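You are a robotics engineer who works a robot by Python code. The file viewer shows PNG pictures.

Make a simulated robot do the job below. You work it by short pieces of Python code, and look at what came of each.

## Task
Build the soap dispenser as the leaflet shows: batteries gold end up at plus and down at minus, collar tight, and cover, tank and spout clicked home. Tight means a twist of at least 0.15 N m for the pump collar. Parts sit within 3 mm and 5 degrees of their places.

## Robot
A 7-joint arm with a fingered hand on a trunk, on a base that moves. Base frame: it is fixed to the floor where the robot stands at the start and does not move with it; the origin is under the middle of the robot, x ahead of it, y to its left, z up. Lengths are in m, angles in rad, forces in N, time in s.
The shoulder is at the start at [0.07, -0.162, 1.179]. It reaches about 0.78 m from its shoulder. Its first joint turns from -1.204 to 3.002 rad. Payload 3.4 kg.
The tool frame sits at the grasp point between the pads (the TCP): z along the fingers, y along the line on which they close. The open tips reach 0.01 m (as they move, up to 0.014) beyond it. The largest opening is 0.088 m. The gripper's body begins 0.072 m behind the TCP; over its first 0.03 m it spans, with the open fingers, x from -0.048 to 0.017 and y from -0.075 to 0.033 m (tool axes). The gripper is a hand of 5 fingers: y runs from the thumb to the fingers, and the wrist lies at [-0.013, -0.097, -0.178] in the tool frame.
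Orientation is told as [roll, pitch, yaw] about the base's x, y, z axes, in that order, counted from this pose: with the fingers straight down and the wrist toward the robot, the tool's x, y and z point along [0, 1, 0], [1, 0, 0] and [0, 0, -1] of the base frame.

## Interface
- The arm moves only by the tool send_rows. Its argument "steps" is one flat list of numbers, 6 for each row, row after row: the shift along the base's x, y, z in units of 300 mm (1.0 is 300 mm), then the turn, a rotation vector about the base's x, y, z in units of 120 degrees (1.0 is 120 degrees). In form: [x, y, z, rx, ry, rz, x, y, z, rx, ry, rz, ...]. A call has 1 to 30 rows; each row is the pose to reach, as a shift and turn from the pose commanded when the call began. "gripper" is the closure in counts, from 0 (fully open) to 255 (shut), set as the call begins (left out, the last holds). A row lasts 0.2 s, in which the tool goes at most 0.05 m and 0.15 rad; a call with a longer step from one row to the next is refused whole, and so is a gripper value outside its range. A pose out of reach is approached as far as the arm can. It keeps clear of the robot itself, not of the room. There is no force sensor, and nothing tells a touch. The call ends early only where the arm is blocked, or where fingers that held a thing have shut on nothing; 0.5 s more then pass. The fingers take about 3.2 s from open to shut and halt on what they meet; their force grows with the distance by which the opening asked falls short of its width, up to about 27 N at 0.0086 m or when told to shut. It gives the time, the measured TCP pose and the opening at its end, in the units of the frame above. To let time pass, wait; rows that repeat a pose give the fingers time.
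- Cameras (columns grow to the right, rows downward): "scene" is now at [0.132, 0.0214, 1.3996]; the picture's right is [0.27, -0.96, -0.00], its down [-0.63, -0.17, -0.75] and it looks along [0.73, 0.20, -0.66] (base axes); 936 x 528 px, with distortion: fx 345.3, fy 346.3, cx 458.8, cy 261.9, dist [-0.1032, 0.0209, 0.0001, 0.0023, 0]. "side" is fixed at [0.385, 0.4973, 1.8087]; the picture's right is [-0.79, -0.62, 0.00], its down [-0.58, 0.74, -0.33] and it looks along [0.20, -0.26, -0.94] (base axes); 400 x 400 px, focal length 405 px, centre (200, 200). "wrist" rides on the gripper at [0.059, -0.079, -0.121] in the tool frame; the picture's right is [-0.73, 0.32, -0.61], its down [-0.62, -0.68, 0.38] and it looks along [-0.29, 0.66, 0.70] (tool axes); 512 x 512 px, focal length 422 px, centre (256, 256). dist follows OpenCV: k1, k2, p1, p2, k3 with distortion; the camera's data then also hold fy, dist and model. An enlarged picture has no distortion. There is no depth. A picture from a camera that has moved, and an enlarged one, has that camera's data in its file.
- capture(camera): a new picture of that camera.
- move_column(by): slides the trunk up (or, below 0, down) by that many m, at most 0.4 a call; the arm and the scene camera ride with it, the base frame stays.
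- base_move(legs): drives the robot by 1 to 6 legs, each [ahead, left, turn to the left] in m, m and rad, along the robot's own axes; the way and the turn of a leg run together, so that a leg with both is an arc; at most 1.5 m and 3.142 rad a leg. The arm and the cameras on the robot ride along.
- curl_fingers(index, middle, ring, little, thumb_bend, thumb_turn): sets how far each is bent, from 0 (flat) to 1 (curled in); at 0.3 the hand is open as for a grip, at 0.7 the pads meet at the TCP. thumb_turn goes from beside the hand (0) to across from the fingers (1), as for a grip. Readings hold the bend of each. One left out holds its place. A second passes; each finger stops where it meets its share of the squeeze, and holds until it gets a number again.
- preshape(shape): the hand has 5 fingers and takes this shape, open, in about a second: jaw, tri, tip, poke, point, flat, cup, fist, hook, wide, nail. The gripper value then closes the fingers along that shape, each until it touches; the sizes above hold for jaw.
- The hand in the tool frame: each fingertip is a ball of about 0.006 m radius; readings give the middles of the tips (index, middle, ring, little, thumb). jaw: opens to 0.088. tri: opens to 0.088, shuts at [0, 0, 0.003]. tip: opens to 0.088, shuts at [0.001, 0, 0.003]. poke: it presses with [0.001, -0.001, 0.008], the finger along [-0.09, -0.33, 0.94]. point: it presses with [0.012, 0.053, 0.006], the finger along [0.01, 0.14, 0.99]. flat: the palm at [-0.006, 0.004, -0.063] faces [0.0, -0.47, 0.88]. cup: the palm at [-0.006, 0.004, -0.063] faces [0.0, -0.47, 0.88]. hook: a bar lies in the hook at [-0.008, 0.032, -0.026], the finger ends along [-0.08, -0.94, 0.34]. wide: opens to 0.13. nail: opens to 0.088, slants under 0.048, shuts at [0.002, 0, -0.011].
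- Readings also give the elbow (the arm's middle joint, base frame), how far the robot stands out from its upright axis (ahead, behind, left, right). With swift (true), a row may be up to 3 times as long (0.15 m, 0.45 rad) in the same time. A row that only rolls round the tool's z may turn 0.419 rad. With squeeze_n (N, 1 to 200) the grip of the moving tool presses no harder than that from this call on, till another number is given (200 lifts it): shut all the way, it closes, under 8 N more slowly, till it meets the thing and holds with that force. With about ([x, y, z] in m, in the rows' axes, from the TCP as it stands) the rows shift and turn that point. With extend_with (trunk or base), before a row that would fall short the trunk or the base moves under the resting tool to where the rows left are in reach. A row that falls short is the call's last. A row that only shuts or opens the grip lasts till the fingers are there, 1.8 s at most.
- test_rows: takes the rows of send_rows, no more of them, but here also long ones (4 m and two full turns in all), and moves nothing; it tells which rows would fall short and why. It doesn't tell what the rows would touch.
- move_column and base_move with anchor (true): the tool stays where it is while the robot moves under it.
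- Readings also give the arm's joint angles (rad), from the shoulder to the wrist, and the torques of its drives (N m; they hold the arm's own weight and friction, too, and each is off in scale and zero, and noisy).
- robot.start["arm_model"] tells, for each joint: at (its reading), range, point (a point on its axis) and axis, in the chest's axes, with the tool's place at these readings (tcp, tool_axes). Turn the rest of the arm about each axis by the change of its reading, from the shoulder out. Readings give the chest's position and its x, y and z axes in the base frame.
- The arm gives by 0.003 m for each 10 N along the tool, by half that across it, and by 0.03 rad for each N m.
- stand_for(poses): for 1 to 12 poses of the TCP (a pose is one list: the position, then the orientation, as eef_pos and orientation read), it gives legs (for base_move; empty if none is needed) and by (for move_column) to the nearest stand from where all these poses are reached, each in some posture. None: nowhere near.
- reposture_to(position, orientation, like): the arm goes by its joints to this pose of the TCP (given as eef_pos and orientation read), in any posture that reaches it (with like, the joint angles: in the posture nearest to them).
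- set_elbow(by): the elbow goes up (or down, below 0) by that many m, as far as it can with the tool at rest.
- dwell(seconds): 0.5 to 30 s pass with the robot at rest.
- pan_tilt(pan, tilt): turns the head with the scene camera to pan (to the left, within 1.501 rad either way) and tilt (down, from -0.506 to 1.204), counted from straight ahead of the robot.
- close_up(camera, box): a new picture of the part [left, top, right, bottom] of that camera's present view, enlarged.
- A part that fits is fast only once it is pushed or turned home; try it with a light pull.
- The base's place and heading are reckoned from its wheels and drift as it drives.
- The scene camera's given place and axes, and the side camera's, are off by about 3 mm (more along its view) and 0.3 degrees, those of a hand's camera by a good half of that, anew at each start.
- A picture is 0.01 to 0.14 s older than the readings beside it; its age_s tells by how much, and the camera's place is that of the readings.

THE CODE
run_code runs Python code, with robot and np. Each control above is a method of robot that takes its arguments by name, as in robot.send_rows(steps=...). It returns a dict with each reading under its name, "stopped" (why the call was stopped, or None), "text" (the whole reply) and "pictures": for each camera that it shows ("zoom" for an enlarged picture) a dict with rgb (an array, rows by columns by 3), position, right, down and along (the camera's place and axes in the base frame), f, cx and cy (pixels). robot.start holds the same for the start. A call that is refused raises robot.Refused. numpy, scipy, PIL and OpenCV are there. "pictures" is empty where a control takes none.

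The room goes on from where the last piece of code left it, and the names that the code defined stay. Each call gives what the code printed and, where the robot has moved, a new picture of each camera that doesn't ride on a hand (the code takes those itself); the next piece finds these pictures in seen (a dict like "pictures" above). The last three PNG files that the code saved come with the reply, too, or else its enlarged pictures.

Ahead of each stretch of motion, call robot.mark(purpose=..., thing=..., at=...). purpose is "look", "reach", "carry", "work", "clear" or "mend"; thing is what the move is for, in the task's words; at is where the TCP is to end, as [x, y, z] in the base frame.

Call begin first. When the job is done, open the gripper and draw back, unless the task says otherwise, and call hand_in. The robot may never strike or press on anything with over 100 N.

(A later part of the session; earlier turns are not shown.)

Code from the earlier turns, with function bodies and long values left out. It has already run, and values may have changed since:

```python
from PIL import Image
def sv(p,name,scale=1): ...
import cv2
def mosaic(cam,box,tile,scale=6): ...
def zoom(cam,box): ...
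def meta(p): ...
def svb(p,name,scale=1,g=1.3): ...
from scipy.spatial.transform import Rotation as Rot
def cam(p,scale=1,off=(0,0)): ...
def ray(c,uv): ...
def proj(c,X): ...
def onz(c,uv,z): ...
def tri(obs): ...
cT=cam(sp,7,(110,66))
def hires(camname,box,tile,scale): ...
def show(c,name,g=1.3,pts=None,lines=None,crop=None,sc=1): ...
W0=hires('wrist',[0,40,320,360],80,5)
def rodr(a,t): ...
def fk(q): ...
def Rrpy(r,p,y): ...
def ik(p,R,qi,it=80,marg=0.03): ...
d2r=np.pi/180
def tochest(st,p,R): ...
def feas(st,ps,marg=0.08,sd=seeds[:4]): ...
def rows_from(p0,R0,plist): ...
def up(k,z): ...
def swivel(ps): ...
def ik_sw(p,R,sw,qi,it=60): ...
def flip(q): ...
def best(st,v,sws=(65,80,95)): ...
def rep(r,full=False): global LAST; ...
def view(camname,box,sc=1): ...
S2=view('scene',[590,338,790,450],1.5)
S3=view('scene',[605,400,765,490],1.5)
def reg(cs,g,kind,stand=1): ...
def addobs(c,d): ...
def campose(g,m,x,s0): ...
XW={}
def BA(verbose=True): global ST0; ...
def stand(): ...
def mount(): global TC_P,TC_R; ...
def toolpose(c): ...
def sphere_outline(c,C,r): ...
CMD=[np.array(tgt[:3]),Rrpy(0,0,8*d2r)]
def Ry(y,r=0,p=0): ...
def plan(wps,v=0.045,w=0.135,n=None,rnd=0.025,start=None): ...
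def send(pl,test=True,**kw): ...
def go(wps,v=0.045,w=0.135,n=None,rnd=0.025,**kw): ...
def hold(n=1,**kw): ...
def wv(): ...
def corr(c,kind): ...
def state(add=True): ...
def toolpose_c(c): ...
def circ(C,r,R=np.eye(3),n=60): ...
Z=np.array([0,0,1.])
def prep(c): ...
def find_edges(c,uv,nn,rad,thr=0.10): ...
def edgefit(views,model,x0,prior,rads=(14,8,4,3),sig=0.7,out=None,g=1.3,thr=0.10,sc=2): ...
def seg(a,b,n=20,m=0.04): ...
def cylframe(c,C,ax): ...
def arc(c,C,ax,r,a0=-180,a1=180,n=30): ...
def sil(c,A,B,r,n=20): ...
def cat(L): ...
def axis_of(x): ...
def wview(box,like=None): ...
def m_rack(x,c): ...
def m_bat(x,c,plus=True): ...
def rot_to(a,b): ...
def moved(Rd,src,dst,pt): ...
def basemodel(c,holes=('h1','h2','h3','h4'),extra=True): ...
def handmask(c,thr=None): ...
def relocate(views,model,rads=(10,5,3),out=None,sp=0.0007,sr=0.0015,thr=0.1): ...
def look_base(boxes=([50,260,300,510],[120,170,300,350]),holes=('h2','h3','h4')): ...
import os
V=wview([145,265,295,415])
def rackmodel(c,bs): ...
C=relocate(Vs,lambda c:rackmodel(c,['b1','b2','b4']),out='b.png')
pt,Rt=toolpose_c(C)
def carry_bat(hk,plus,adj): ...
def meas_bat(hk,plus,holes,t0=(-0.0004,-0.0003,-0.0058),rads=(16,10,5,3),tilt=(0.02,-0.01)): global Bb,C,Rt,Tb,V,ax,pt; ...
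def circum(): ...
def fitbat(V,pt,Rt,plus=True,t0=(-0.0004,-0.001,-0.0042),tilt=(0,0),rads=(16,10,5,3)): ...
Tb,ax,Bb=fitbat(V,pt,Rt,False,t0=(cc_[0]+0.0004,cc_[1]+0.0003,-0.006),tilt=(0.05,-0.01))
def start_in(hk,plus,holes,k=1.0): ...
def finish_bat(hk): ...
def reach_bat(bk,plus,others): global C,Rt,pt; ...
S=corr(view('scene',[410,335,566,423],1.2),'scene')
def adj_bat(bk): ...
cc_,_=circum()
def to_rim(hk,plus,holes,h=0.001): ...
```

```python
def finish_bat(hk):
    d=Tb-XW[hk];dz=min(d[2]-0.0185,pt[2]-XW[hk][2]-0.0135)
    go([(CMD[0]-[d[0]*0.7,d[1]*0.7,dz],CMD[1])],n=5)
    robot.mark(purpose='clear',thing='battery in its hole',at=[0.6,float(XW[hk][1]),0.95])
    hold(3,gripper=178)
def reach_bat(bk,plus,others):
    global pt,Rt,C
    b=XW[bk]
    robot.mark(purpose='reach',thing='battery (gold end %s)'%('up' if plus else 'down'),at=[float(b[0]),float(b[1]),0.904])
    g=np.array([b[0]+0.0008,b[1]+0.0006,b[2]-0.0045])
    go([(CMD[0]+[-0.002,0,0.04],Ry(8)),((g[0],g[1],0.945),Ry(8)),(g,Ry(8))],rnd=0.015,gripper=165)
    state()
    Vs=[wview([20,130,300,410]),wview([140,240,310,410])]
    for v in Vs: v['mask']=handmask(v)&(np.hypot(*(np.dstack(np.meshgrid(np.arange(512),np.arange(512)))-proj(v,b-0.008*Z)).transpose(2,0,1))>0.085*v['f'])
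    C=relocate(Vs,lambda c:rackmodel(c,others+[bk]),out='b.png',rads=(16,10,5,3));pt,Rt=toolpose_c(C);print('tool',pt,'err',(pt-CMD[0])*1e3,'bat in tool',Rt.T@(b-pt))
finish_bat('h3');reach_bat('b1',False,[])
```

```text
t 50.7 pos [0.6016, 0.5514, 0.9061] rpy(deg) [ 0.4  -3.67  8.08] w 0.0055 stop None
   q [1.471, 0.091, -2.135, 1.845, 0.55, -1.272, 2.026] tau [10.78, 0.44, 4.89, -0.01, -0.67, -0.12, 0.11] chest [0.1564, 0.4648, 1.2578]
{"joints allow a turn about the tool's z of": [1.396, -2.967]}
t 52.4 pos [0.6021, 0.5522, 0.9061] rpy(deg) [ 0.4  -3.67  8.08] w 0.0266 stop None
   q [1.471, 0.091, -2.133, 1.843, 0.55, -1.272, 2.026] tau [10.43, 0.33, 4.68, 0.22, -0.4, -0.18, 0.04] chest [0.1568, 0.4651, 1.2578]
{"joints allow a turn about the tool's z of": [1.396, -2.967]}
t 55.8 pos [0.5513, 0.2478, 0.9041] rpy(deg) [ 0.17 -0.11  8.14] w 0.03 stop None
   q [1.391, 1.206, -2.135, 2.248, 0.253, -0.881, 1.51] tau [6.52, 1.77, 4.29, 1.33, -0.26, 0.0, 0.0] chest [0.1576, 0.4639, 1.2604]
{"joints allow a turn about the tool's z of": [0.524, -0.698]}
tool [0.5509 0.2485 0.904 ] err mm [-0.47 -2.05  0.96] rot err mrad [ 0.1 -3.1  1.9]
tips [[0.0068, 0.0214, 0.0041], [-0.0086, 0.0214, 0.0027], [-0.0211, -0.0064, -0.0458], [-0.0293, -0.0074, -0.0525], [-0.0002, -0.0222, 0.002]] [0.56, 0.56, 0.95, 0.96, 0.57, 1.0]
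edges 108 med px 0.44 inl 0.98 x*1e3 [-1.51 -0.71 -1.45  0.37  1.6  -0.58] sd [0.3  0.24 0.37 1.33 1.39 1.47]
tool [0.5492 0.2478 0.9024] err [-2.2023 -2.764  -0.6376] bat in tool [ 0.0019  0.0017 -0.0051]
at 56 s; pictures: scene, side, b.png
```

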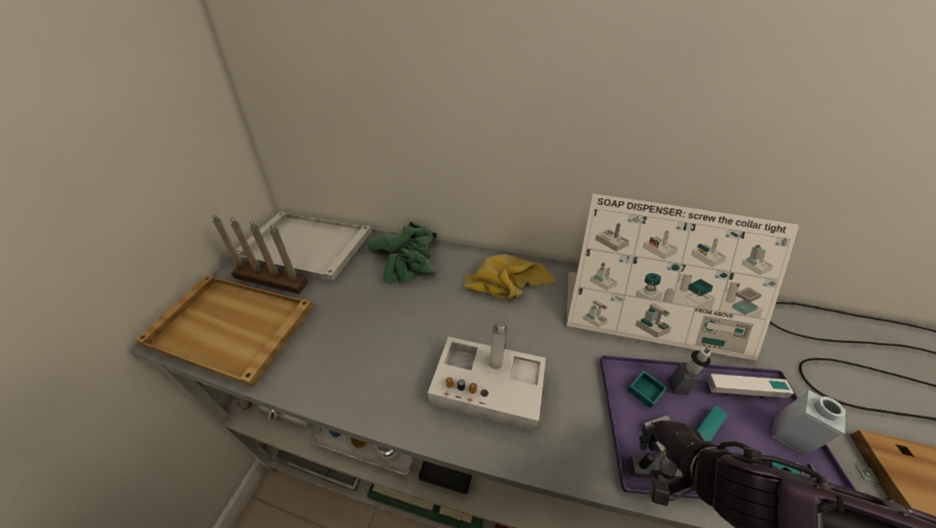

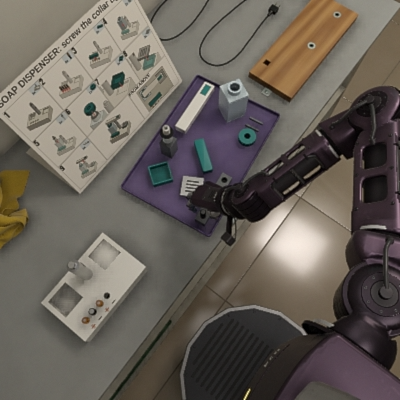

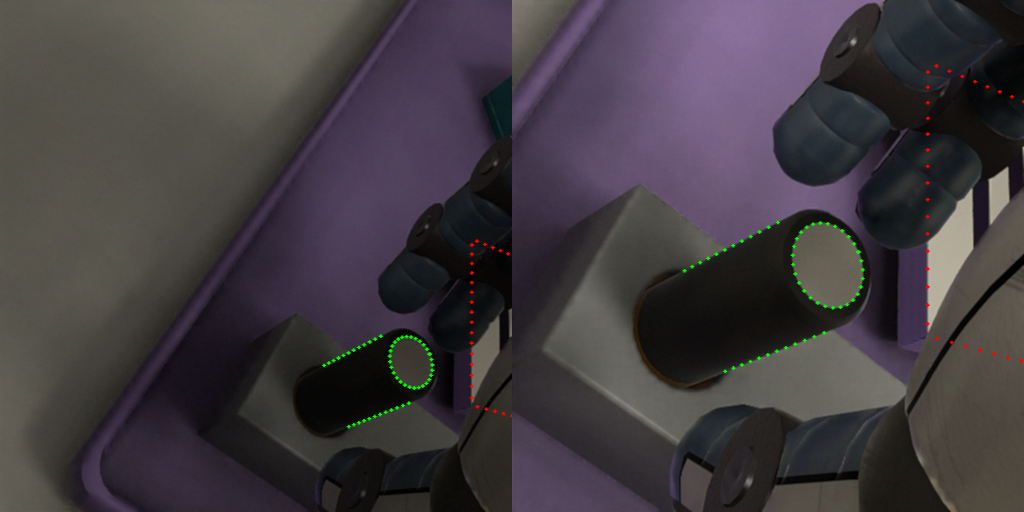

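```python
send([(CMD[0]+adj_bat('b1')*0.85,CMD[1])]*7,gripper=255,squeeze_n=10)
assert 0.004<LAST['gripper_width']<0.016
h=XW['h4']
robot.mark(purpose='carry',thing='battery (gold end down) to its minus hole',at=[float(h[0]),float(h[1]),0.906])
go([(CMD[0]+[0,0,0.06],Ry(8)),((h[0]-0.008,h[1]-0.04,0.968),Ry(8,0,-2.5)),((h[0]-0.002,h[1]-0.001,0.942),Ry(8,0,-2.5))],rnd=0.015)
state()
cc_,_=circum();print(cc_)
meas_bat('h4',False,(),t0=(cc_[0]*0.7,cc_[1]+0.001,-0.0065),tilt=(0.01,0))
```

```text
t 57.6 pos [0.5525, 0.252, 0.9042] rpy(deg) [ 0.17 -0.11  8.14] w 0.0078 stop None
   q [1.389, 1.192, -2.129, 2.246, 0.258, -0.89, 1.515] tau [6.08, 1.85, 4.34, 1.06, -0.38, 0.02, 0.02] chest [0.1576, 0.4639, 1.2604]
{"joints allow a turn about the tool's z of": [0.524, -0.698]}
t 60.2 pos [0.6046, 0.5315, 0.9423] rpy(deg) [ 0.11 -2.23  8.19] w 0.0065 stop None
   q [1.567, 0.175, -2.091, 1.955, 0.639, -1.281, 1.974] tau [10.18, 0.07, 5.14, -0.11, -0.37, -0.1, -0.01] chest [0.1574, 0.4654, 1.257]
{"joints allow a turn about the tool's z of": [1.745, -1.396]}
tool [0.6037 0.5311 0.9424] err mm [2.89 0.83 0.38] rot err mrad [-0.5  3.2  1.4]
tips [[0.008, 0.004, 0.0034], [-0.0073, 0.0107, 0.0022], [-0.0206, -0.005, -0.0549], [-0.0315, -0.0058, -0.0589], [0.0001, -0.0098, 0.0024]] [0.71, 0.66, 1.0, 1.0, 0.67, 1.0]
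[-0.0025  0.0008]
edges 127 med px 0.08 inl 0.99 x*1e3 [ 0.15 -0.25 -1.02 -0.61  0.43  1.11] sd [0.17 0.29 0.3  1.28 1.2  0.95]
tool [0.6038 0.5309 0.9413] err [ 3.0407  0.6124 -0.6517]
edges 118 med px 0.49 inl 0.74 x*1e3 [609.84 525.91 943.23  67.19 -48.53  50.34] sd [0.34 0.19 0.39 3.57 2.65 0.14]
top in tool [-0.0058  0.0053 -0.0017] tilt deg [ 3.8497 -2.7808] bottom [0.6065 0.5283 0.8931]
bottom-hole [ 0.0037 -0.0029  0.0016] top-hole [ 0.0071 -0.0054  0.0518]
at 60 s; pictures: scene, side, b.png, a.png
```

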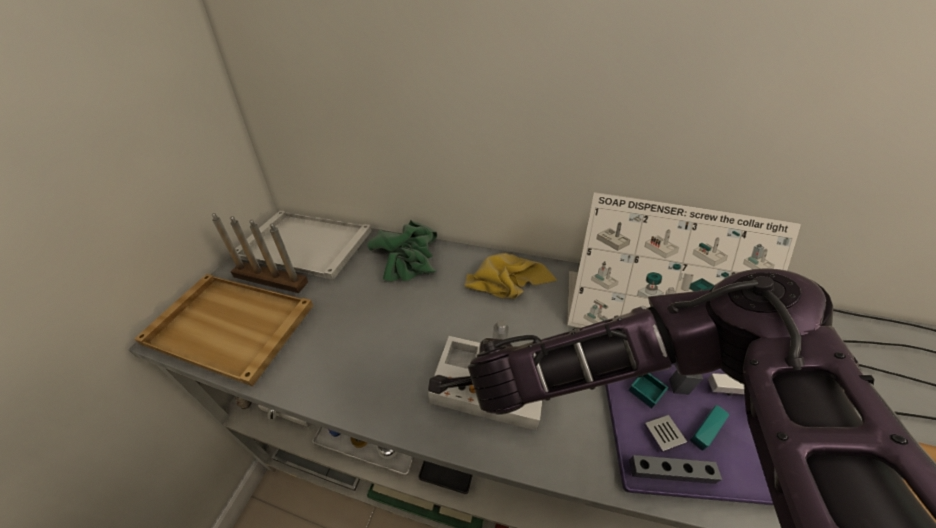

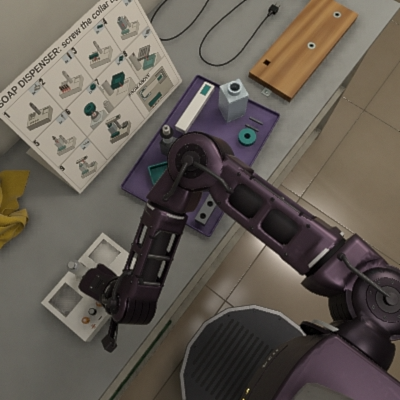

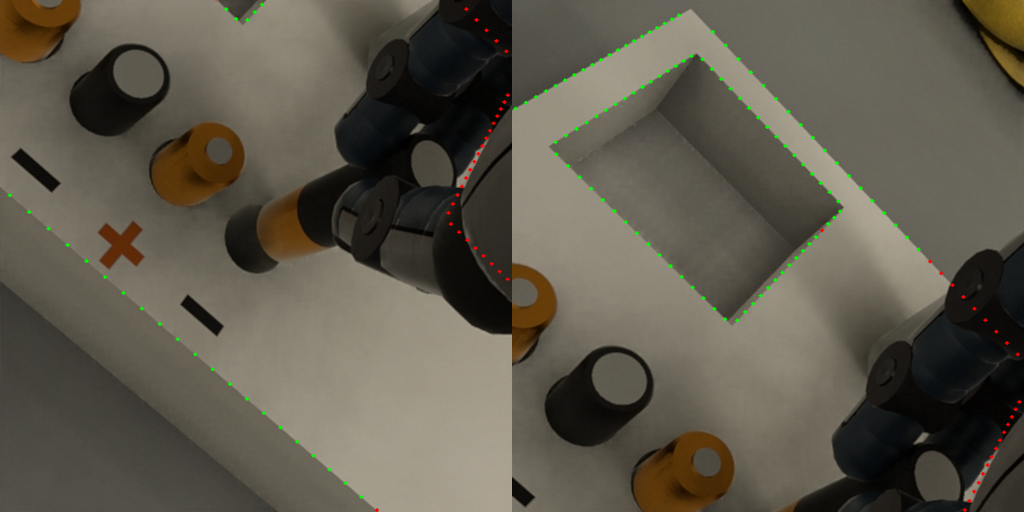

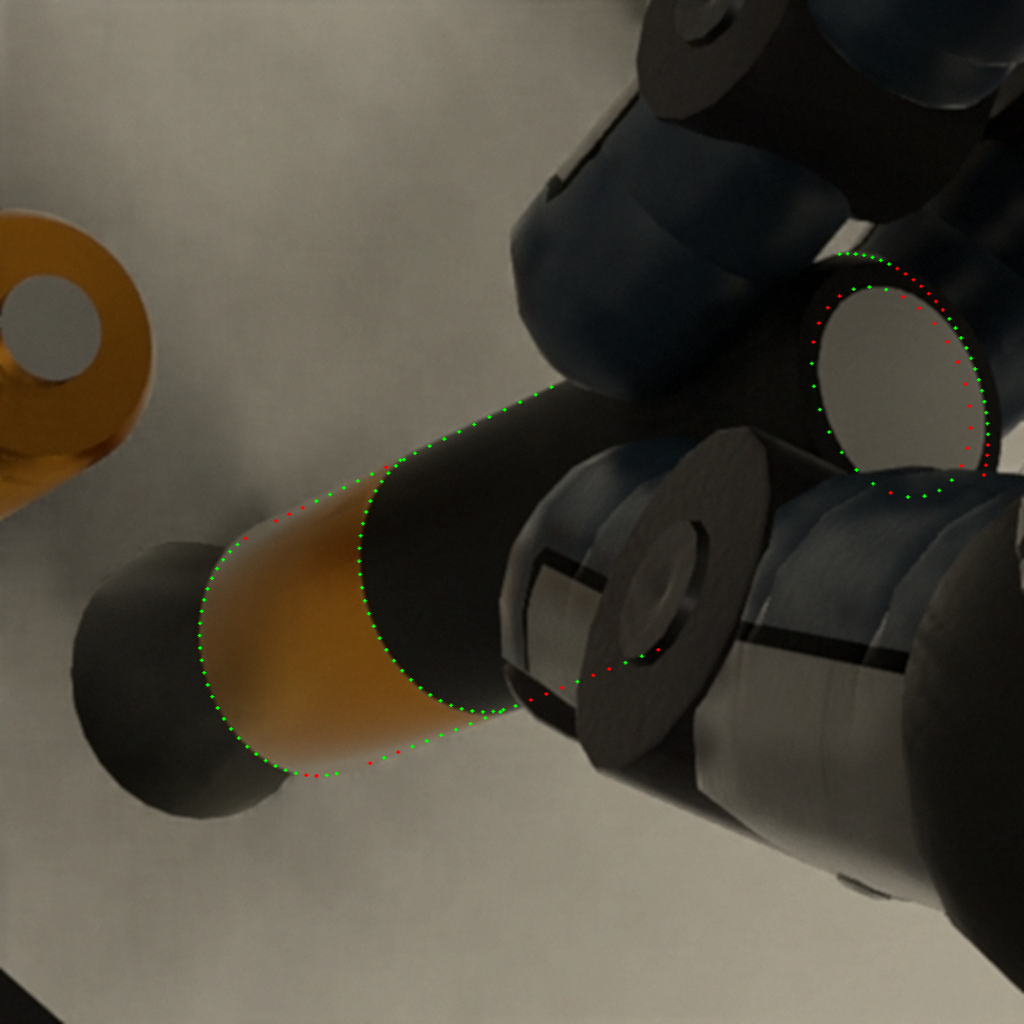

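```python
T_=onz(V,(903/2,390/2),pt[2]+0.006);t0=Rt.T@(T_-pt);print(t0)
m=np.zeros((512,512),np.uint8);cv2.fillPoly(m,[(np.array([(495,600),(520,510),(610,440),(740,422),(850,463),(1024,465),(1024,1024),(600,790),(500,680)])/2).astype(np.int32)],1);V['mask']=m>0
x0=np.r_[T_,0.06,-0.05,0.0504]
def pr(x):
    g=Rt.T@(x[:3]-0.009*axis_of(x[3:5])-pt);return np.r_[(g[:2]-[cc_[0],cc_[1]+0.0005])/0.001,x[3:5]/0.1,(x[5]-0.0504)/0.0002]
x=edgefit([V],lambda x,c:m_bat(x,c,False),x0,pr,rads=(12,8,5,3),out='a.png',thr=0.06)
ax=axis_of(x[3:5]);Tb=x[:3];Bb=Tb-x[5]*ax;print('top in tool',Rt.T@(Tb-pt),'tilt',x[3:5]/d2r,'bottom-hole',Bb-XW['h4'])
```

```text
[-0.004   0.0028 -0.0059]
edges 130 med px 0.39 inl 0.88 x*1e3 [606.94 527.06 947.14  46.89 -47.82  50.25] sd [0.33 0.16 0.36 3.28 1.88 0.14]
top in tool [-0.0042  0.0028 -0.0057] tilt [ 2.6865 -2.7399] bottom-hole [ 0.0018 -0.0018  0.0056]
at 60 s; pictures: a.png
```

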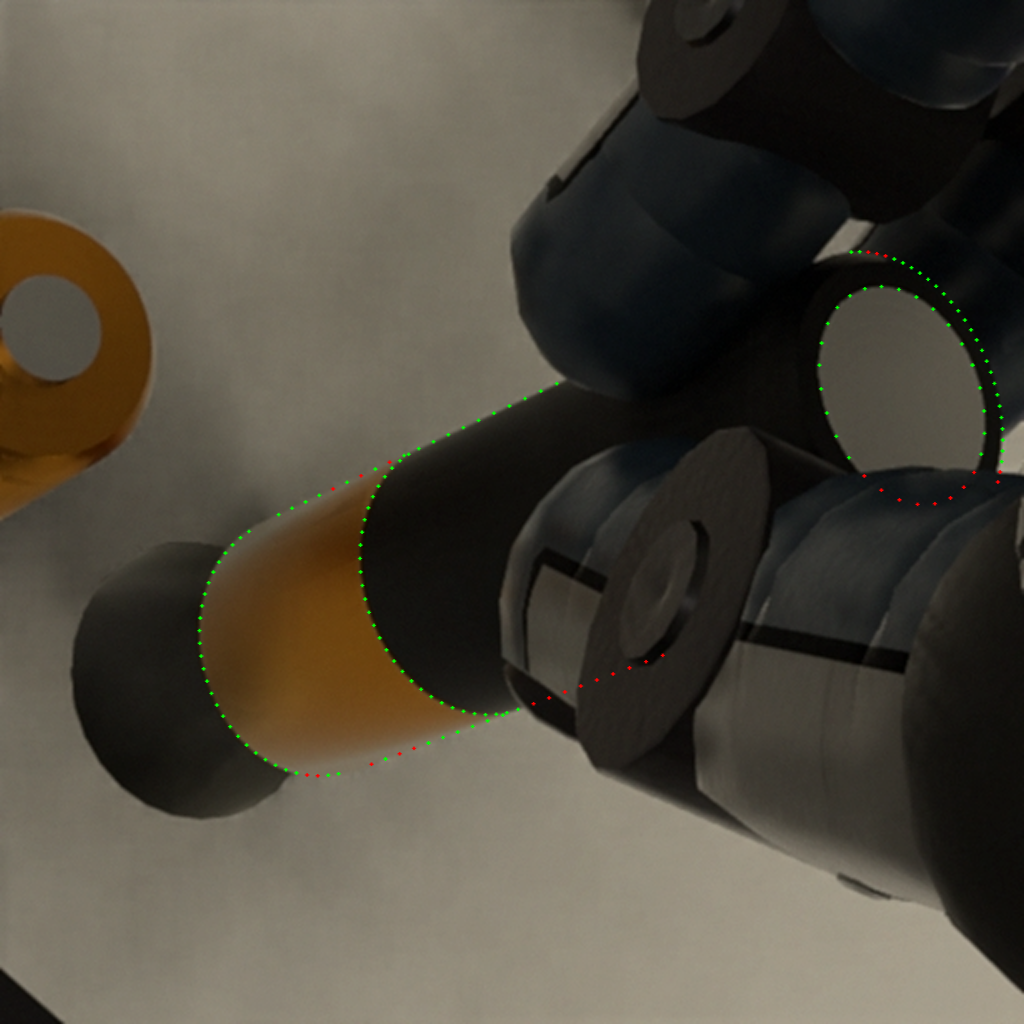

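```python
TH_MASK=V['mask']
def track_bat(hk,plus):
    global C,pt,Rt,Tb,ax,Bb,V
    tl=Rt.T@(Tb-pt);al=Rt.T@ax
    C=look_base(boxes=([40,250,300,510],[60,90,300,330]),holes=());pt,Rt=toolpose_c(C);print('tool',pt,'err',(pt-CMD[0])*1e3);os.remove('b.png')
    V=wview([145,285,275,415],C);V['mask']=TH_MASK;a=Rt@al;x0=np.r_[pt+Rt@tl,a[:2]/a[2],0.0503]
    x=edgefit([V],lambda x,c:m_bat(x,c,plus),x0,lambda x:(x-x0)/[.001,.001,.001,.03,.03,.0002],rads=(8,5,3),out='a.png',thr=0.06)
    ax=axis_of(x[3:5]);Tb=x[:3];Bb=Tb-x[5]*ax;print('top in tool',Rt.T@(Tb-pt),'tilt',x[3:5]/d2r,'bottom-hole',Bb-XW[hk])
e=(pt-CMD[0])-np.array([0.0008,-0.0003,0]);e[2]=0
Rd=Rot.from_rotvec(Rot.from_matrix(rot_to(ax,Z)).as_rotvec()*0.8).as_matrix()
go([moved(Rd,Bb,XW['h4']+[0,0,0.0015]+e*0.8,pt)],n=3);state()
track_bat('h4',False)
```

```text
t 61.6 pos [0.6, 0.5337, 0.9373] rpy(deg) [-2.41 -4.18  8.31] w 0.0075 stop None
   q [1.555, 0.131, -2.105, 1.953, 0.616, -1.347, 1.991] tau [9.95, 0.32, 4.48, 0.32, -0.49, -0.29, 0.1] chest [0.1575, 0.4655, 1.257]
{"joints allow a turn about the tool's z of": [1.396, -1.396]}
tool [0.6003 0.5347 0.9392] err mm [1.14 0.21 1.48] rot err mrad [0.6 0.1 4. ]
tips [[0.008, 0.004, 0.0034], [-0.0073, 0.0107, 0.0022], [-0.0213, -0.0042, -0.0547], [-0.0315, -0.0058, -0.0589], [0.0001, -0.0098, 0.0024]] [0.71, 0.66, 1.0, 1.0, 0.66, 1.0]
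edges 130 med px 0.07 inl 1.0 x*1e3 [ 0.5  -0.64 -1.75 -0.6   1.29 -0.5 ] sd [0.16 0.29 0.3  1.26 1.17 0.94]
tool [0.6006 0.5339 0.9374] err [ 1.4695 -0.5393 -0.364 ]
edges 131 med px 0.26 inl 0.87 x*1e3 [603.45 530.28 943.57  13.09   1.8   50.25] sd [0.33 0.17 0.33 3.28 1.86 0.13]
top in tool [-0.0043  0.0028 -0.0058] tilt [0.7499 0.1032] bottom-hole [ 0.     -0.0011  0.0019]
at 62 s; pictures: scene, side, a.png
```

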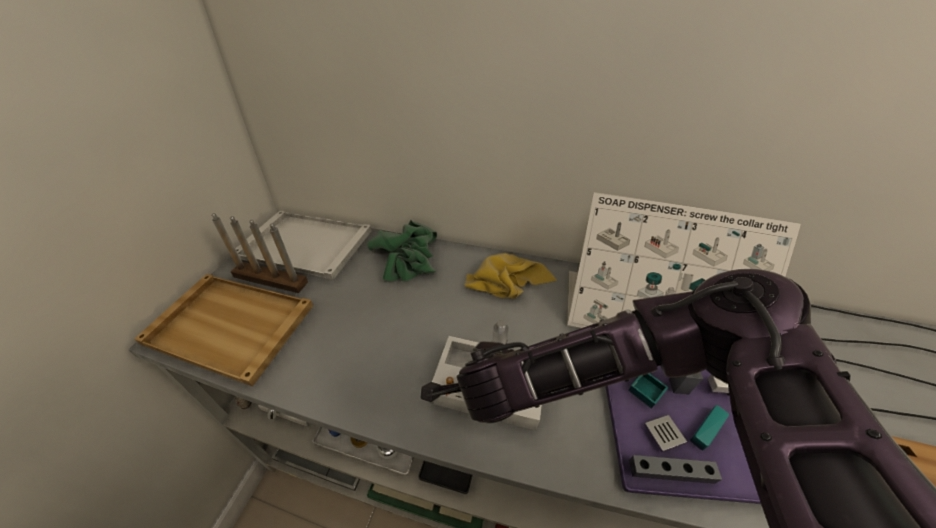

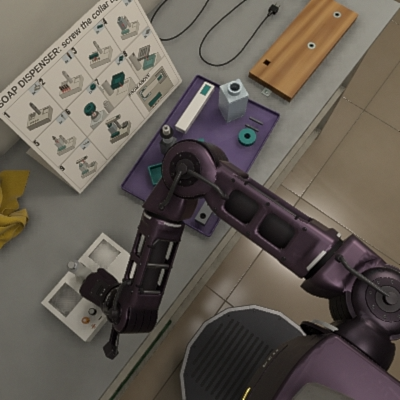

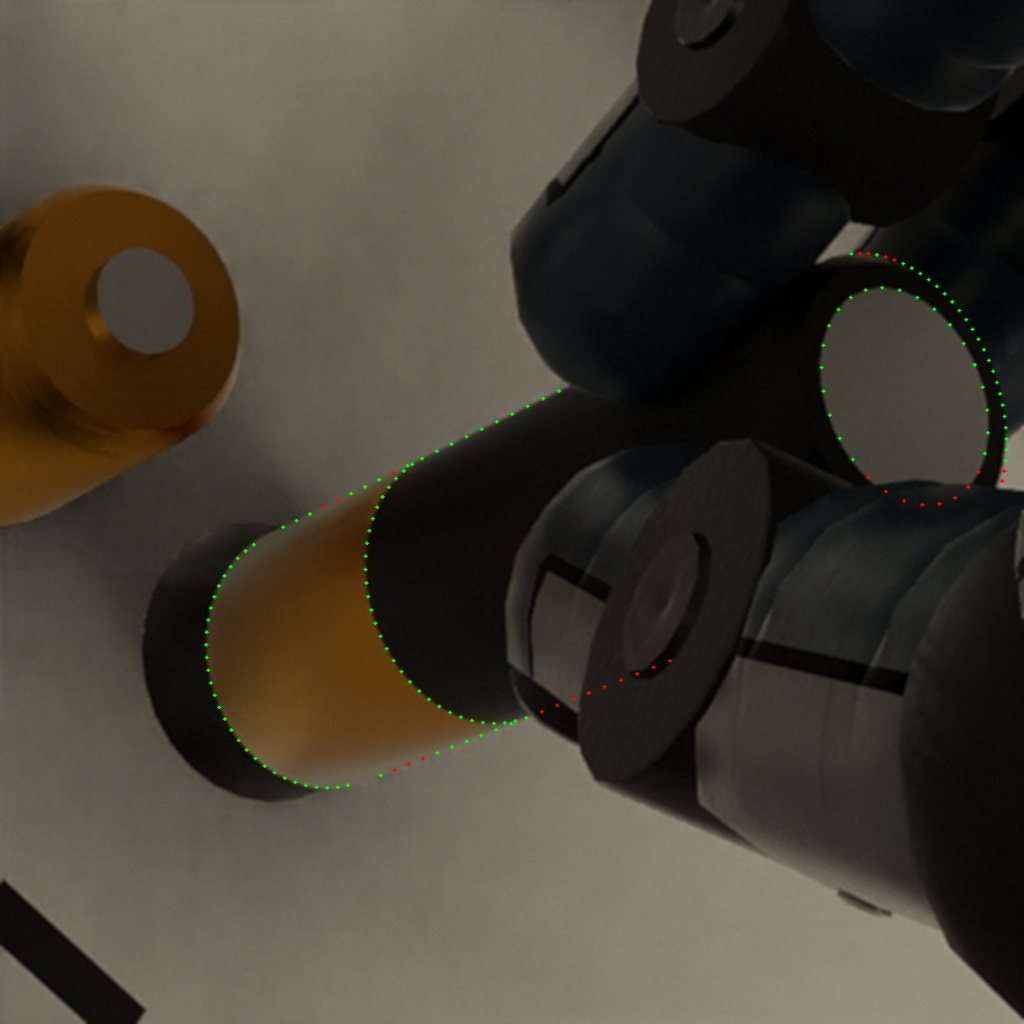

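```python
p=CMD[0]+[0.0002,0.0014,0]
send([(p-[0,0,dd*0.011],CMD[1]) for dd in (0,0.1,0.4,0.75,1)]);state()
track_bat('h4',False)
# meanwhile: measure the cover in stored views
def rrect(C,R,hx,hy,r,n=6):
    P=[]
    for (sx,sy,a0) in [(1,1,0),(-1,1,90),(-1,-1,180),(1,-1,270)]:
        for a in np.linspace(a0,a0+90,n)*d2r: P.append([sx*(hx-r)+r*np.cos(a),sy*(hy-r)+r*np.sin(a),0])
    P.append(P[0]);return np.array(C)+np.array(P)@R.T
def Rz(y): return Rot.from_euler('z',y).as_matrix()
from scipy.spatial import ConvexHull
def hull_model(c,P,n=90):
    """silhouette of a convex point set as 3D samples; topology cached per call via angles"""
    uv=proj(c,P);h=ConvexHull(uv).vertices;Q=P[np.r_[h,h[0]]];U=uv[np.r_[h,h[0]]]
    return Q,U
def hullfit(views,pts,x0,prior,rads=(12,6,3),out=None,thr=0.08,n=120,g=1.4,crop=True):
    x=np.array(x0,float)
    for rad in rads:
        topo={}
        for c in views:
            P=pts(x);uv=proj(c,P);h=ConvexHull(uv).vertices;h=np.r_[h,h[0]];s=np.r_[0,np.cumsum(np.linalg.norm(np.diff(uv[h],axis=0),axis=1))]
            si=np.linspace(0,s[-1],n,endpoint=False)+1e-6;j=np.searchsorted(s,si)-1;topo[id(c)]=(h[j],h[j+1],((si-s[j])/(s[j+1]-s[j]))[:,None])
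        def m(x,c):
            P=pts(x);a,b,t=topo[id(c)];d=P[b]-P[a];return P[a]+t*d,d/np.linalg.norm(d,axis=1)[:,None]
        x=edgefit(views,m,x,prior,rads=(rad,),thr=thr)
    if out:
        ims=[]
        for c in views:
            uv=proj(c,m(x,c)[0]);lo=np.maximum(uv.min(0)-30,0).astype(int);hi=np.minimum(uv.max(0)+30,c['img'].shape[1::-1]).astype(int)
            im=np.clip(c['img'][lo[1]:hi[1],lo[0]:hi[0]]*g,0,255).astype(np.uint8);S=(900 if len(views)==1 else 560);k=S/max(im.shape[:2]);im=cv2.resize(im,None,fx=k,fy=k,interpolation=cv2.INTER_CUBIC)
            for q in (uv-lo)*k-0.5: cv2.circle(im,(int(q[0]*16),int(q[1]*16)),18,(255,40,0),-1,cv2.LINE_AA,4)
            im=im[:S,:S];ims.append(np.pad(im,((0,S-im.shape[0]),(0,0),(0,0))))
        Image.fromarray(np.hstack(ims)).save(out)
    return x
def cover_pts(C,R,d):
    hx,hy,H,r,e=d
    return np.vstack([rrect(C+R[:,2]*z,R,hx-i,hy-i,r-i)[:-1] for z,i in [(0,e*0.3),(e*0.5,0),(H-e,0),(H-e*0.3,e*0.3),(H,e)]])
ZT=XW['tank4b'][2];print('tray floor',ZT)
xc=hullfit([cT,W0,S2,S3],lambda x:cover_pts(np.r_[x[:2],ZT],Rz(x[2]),x[3:]),[0.649,0.121,53*d2r,0.0125,0.045,0.020,0.004,0.002],lambda x:(x[6:]-[0.004,0.002])/0.001,rads=(20,12,6,3),out='c.png')
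print(xc,xc[2]/d2r)
```

```text
t 63.1 pos [0.5996, 0.5365, 0.927] rpy(deg) [-2.41 -4.18  8.31] w 0.0052 stop None
   q [1.525, 0.122, -2.114, 1.932, 0.59, -1.346, 1.998] tau [9.99, -0.02, 4.45, 0.25, -0.49, -0.3, 0.1] chest [0.1575, 0.4655, 1.257]
{"joints allow a turn about the tool's z of": [1.396, -1.396]}
tool [0.5984 0.5364 0.9263] err mm [-0.91  0.52 -0.49] rot err mrad [0.4 1.9 3.1]
tips [[0.0069, 0.0036, 0.0034], [-0.0073, 0.0107, 0.0022], [-0.0213, -0.0042, -0.0547], [-0.0315, -0.0058, -0.0589], [-0.0008, -0.0104, 0.0019]] [0.7, 0.66, 1.0, 1.0, 0.67, 1.0]
edges 131 med px 0.04 inl 1.0 x*1e3 [ 0.86 -0.73 -0.04 -0.59 -0.46 -0.16] sd [0.14 0.28 0.29 1.25 1.14 0.91]
tool [0.5993 0.5356 0.9263] err [ 0.0022 -0.2866 -0.4621]
edges 84 med px 0.21 inl 0.94 x*1e3 [601.59 531.43 931.75 -17.46  10.4   50.25] sd [0.4  0.19 0.38 6.37 2.98 0.17]
top in tool [-0.0047  0.002  -0.0051] tilt [-1.0005  0.5959] bottom-hole [-0.0003 -0.0004 -0.0099]
tray floor 0.8528577820570944
edges 479 med px 0.94 inl 0.53 x*1e3 [649.53 119.33 927.21  12.89  46.03  22.16   4.94   1.95] sd [0.06 0.05 0.72 0.03 0.08 0.23 0.19 0.29]
edges 476 med px 0.49 inl 0.78 x*1e3 [649.77 119.23 928.41  12.97  46.07  22.05   4.55   1.92] sd [0.06 0.05 0.72 0.03 0.09 0.23 0.18 0.29]
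edges 478 med px 0.31 inl 0.9 x*1e3 [649.87 119.19 928.04  13.03  46.06  21.92   4.52   1.95] sd [0.06 0.05 0.71 0.03 0.08 0.23 0.19 0.29]
edges 471 med px 0.18 inl 0.97 x*1e3 [649.88 119.18 927.97  13.03  46.09  21.93   4.51   1.96] sd [0.06 0.05 0.72 0.03 0.09 0.23 0.2  0.3 ]
[0.6499 0.1192 0.928  0.013  0.0461 0.0219 0.0045 0.002 ] 53.16859294206721
at 63 s; pictures: scene, side, a.png, c.png
```

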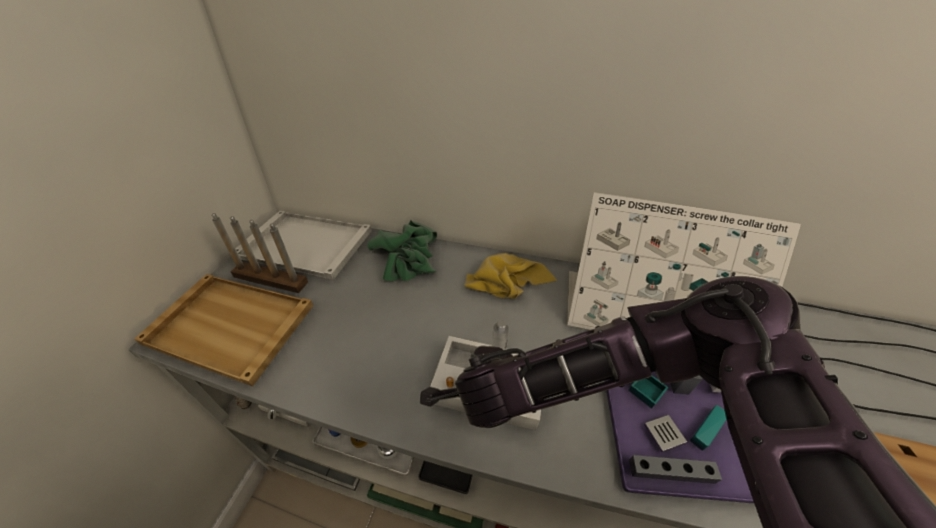

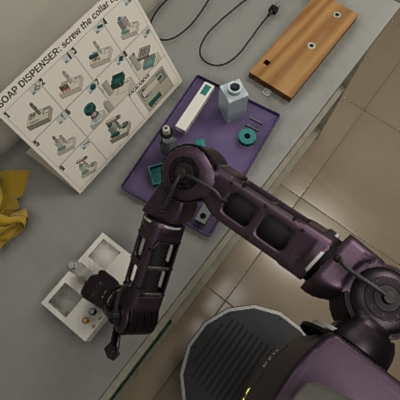

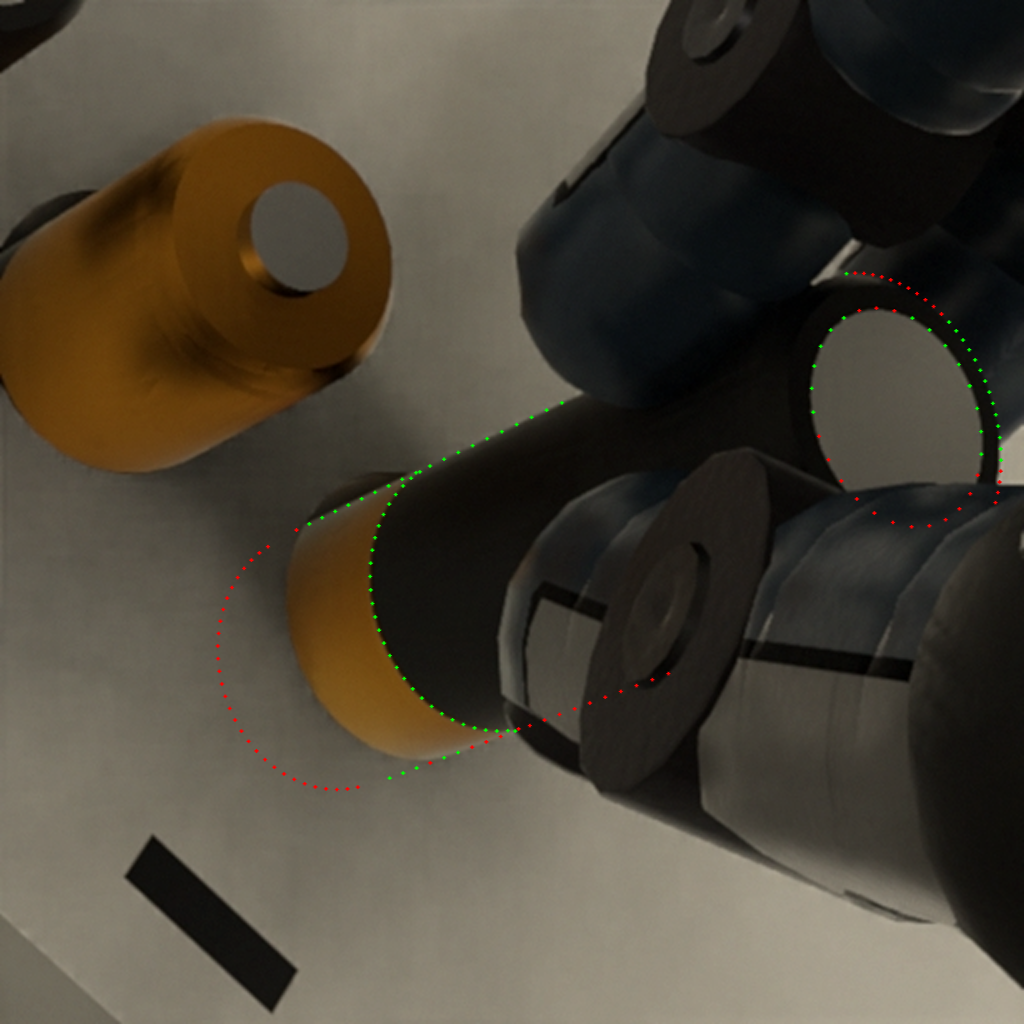

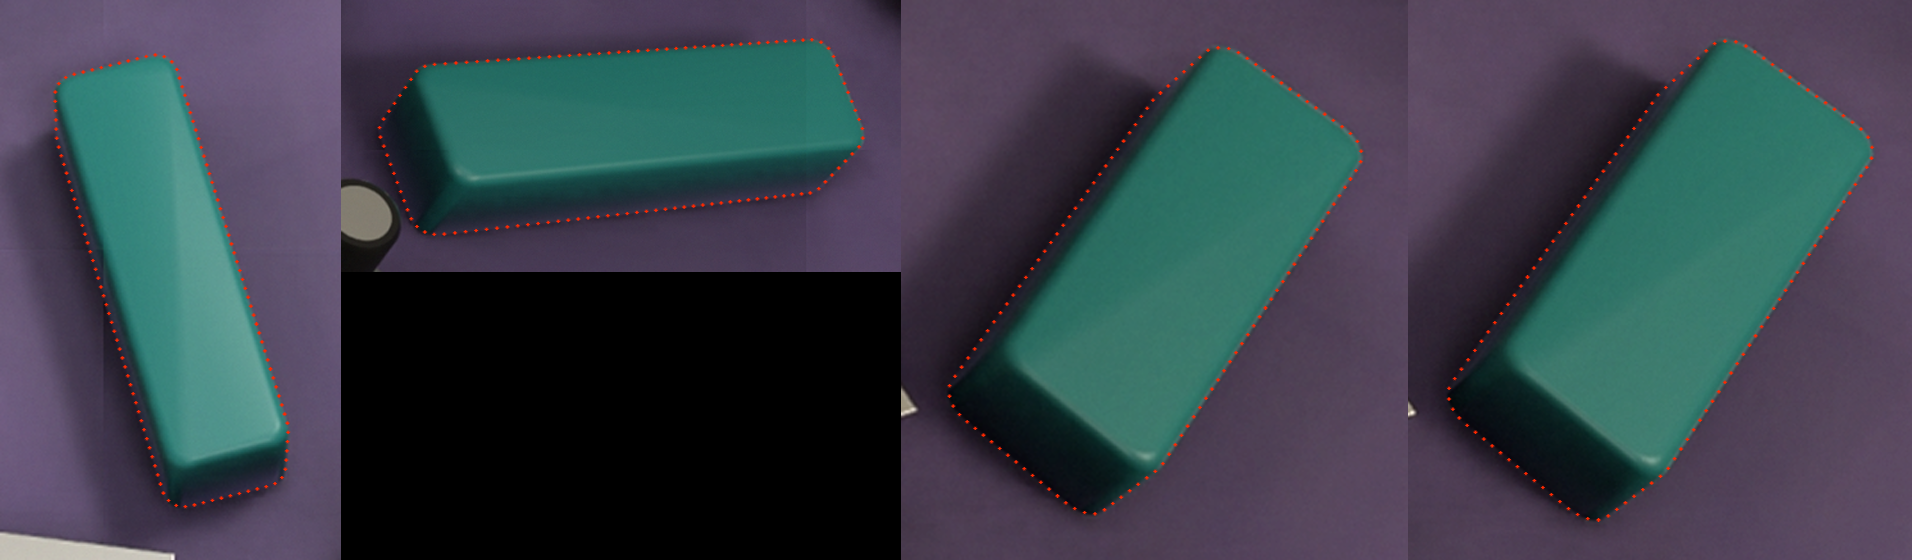

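```python
finish_bat('h4')
COV=dict(C=np.r_[xc[:2],ZT],R=Rz(xc[2]),d=xc[3:])
g=np.r_[xc[:2],ZT+0.0165]
robot.mark(purpose='reach',thing='battery cover',at=[float(v) for v in g])
yc=xc[2]/d2r
go([(CMD[0]+[-0.003,0,0.042],Ry(8)),((g[0]-0.008,g[1]+0.004,0.935),Ry(yc)),(g+[0.001,0.001,0.001],Ry(yc))],rnd=0.015,gripper=130)
pt,Rt=state()
V=wview([40,170,380,510]);show(V,'a.png',1.4,sc=2,lines=[rrect(COV['C']+0.021*Z,COV['R'],0.0128,0.046,0.0045),rrect(COV['C'],COV['R'],0.0128,0.046,0.0045)])
```

```text
t 64.5 pos [0.6017, 0.5385, 0.915] rpy(deg) [-1.89 -4.98  8.08] w 0.0072 stop None
   q [1.492, 0.11, -2.142, 1.892, 0.545, -1.325, 2.021] tau [2.08, 0.77, -1.69, 1.78, 2.24, 0.85, -0.38] chest [0.155, 0.4656, 1.2585]
{"joints allow a turn about the tool's z of": [1.396, -1.396]}
t 66.2 pos [0.5999, 0.5359, 0.9049] rpy(deg) [-2.58 -4.18  8.31] w 0.0281 stop None
   q [1.478, 0.106, -2.154, 1.88, 0.543, -1.318, 2.018] tau [10.64, -0.01, 4.62, 0.21, -0.4, -0.21, 0.02] chest [0.1571, 0.4659, 1.2574]
{"joints allow a turn about the tool's z of": [1.396, -1.396]}
t 69.6 pos [0.6493, 0.1196, 0.8691] rpy(deg) [ 0.06  0.   53.06] w 0.0419 stop None
   q [1.208, 1.096, -1.815, 1.192, 2.414, -0.67, -1.377] tau [8.79, 4.59, 4.19, -0.58, 0.27, 0.14, 0.06] chest [0.1574, 0.4627, 1.2569]
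{"joints allow a turn about the tool's z of": [0.349, -0.698]}
tool [0.6493 0.1195 0.8694] err mm [-1.59 -0.65 -0.95] rot err mrad [ 0.2 -0.  -2.3]
tips [[0.0076, 0.0273, 0.0026], [-0.0073, 0.0275, 0.0032], [-0.021, -0.0053, -0.0466], [-0.0307, -0.0078, -0.0522], [-0.0002, -0.0281, 0.0018]] [0.5, 0.5, 0.95, 0.96, 0.51, 1.0]
at 70 s; pictures: scene, side, a.png
```

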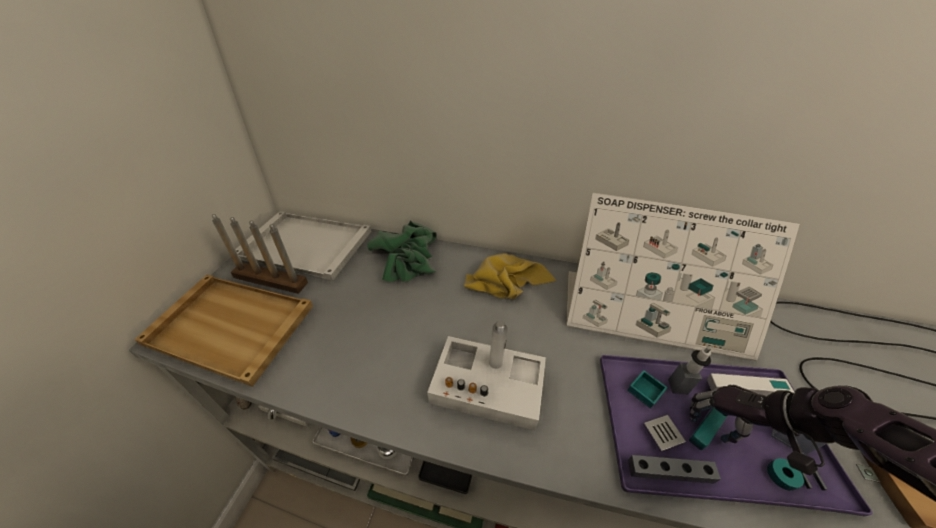

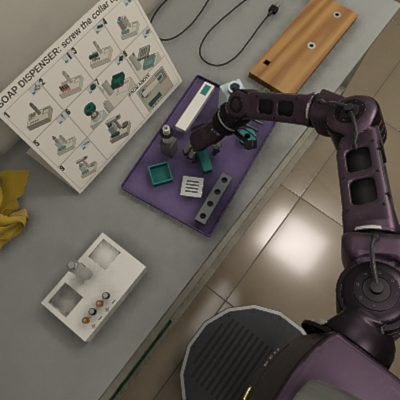

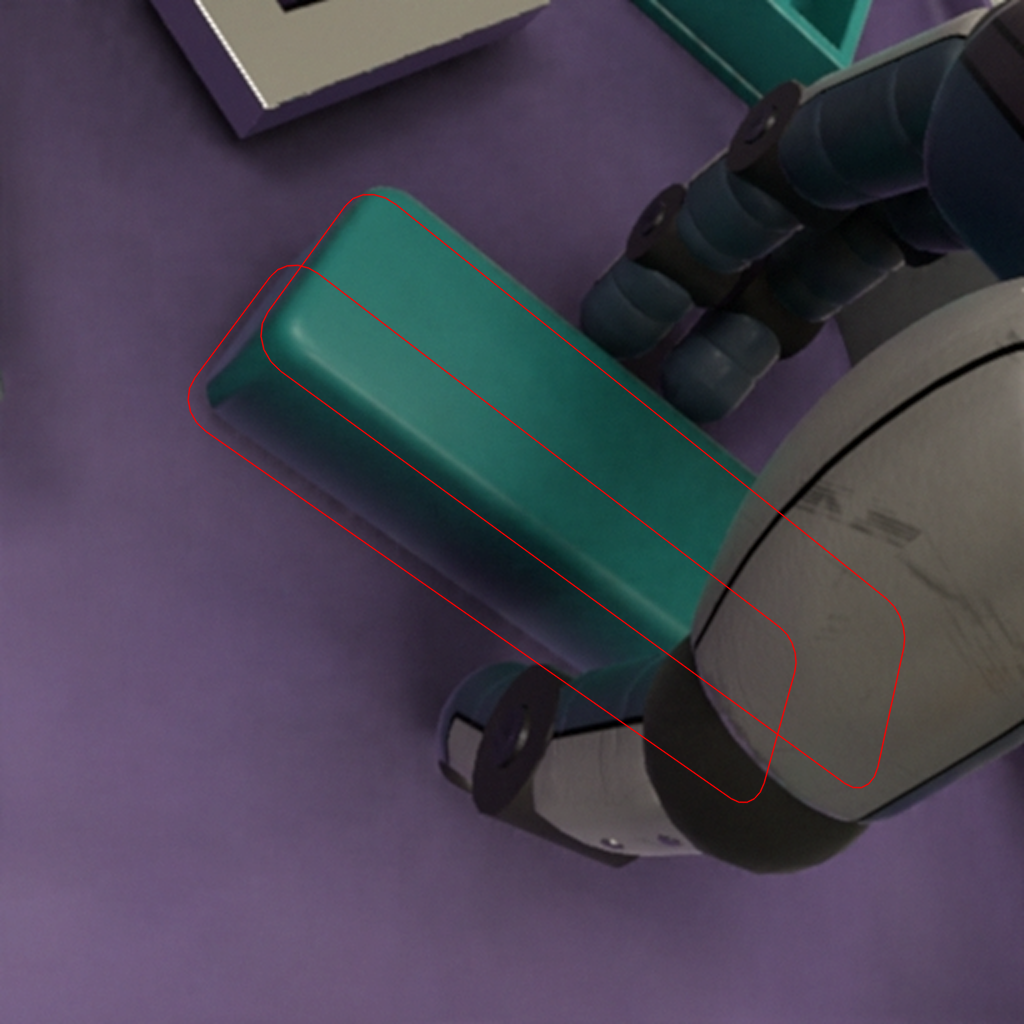

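```python
S=corr(view('scene',[410,335,566,423],1.2),'scene');show(S,'a.png',1.2,pts=[XW['h%d'%i]+0.0165*Z for i in(1,2,3,4)]+[XW['base_FL'],XW['base_BR'],XW['base_BL'],XW['base_FR']])
Sd=corr(view('side',[60,270,127,337],2),'side');show(Sd,'b.png',1.2,pts=[XW['h%d'%i]+0.0165*Z for i in(1,2,3,4)]+[XW['tk_FL'],XW['tk_FR']])
W6=corr(hires('wrist',[20,60,340,380],80,4),'wrist');show(W6,'c.png',1.4,pts=[XW[k] for k in ['gr1','gr2','gr3','gr4','dt1','dt2','dt3','dt4']])
```

```text
at 70 s; pictures: a.png, b.png, c.png
```

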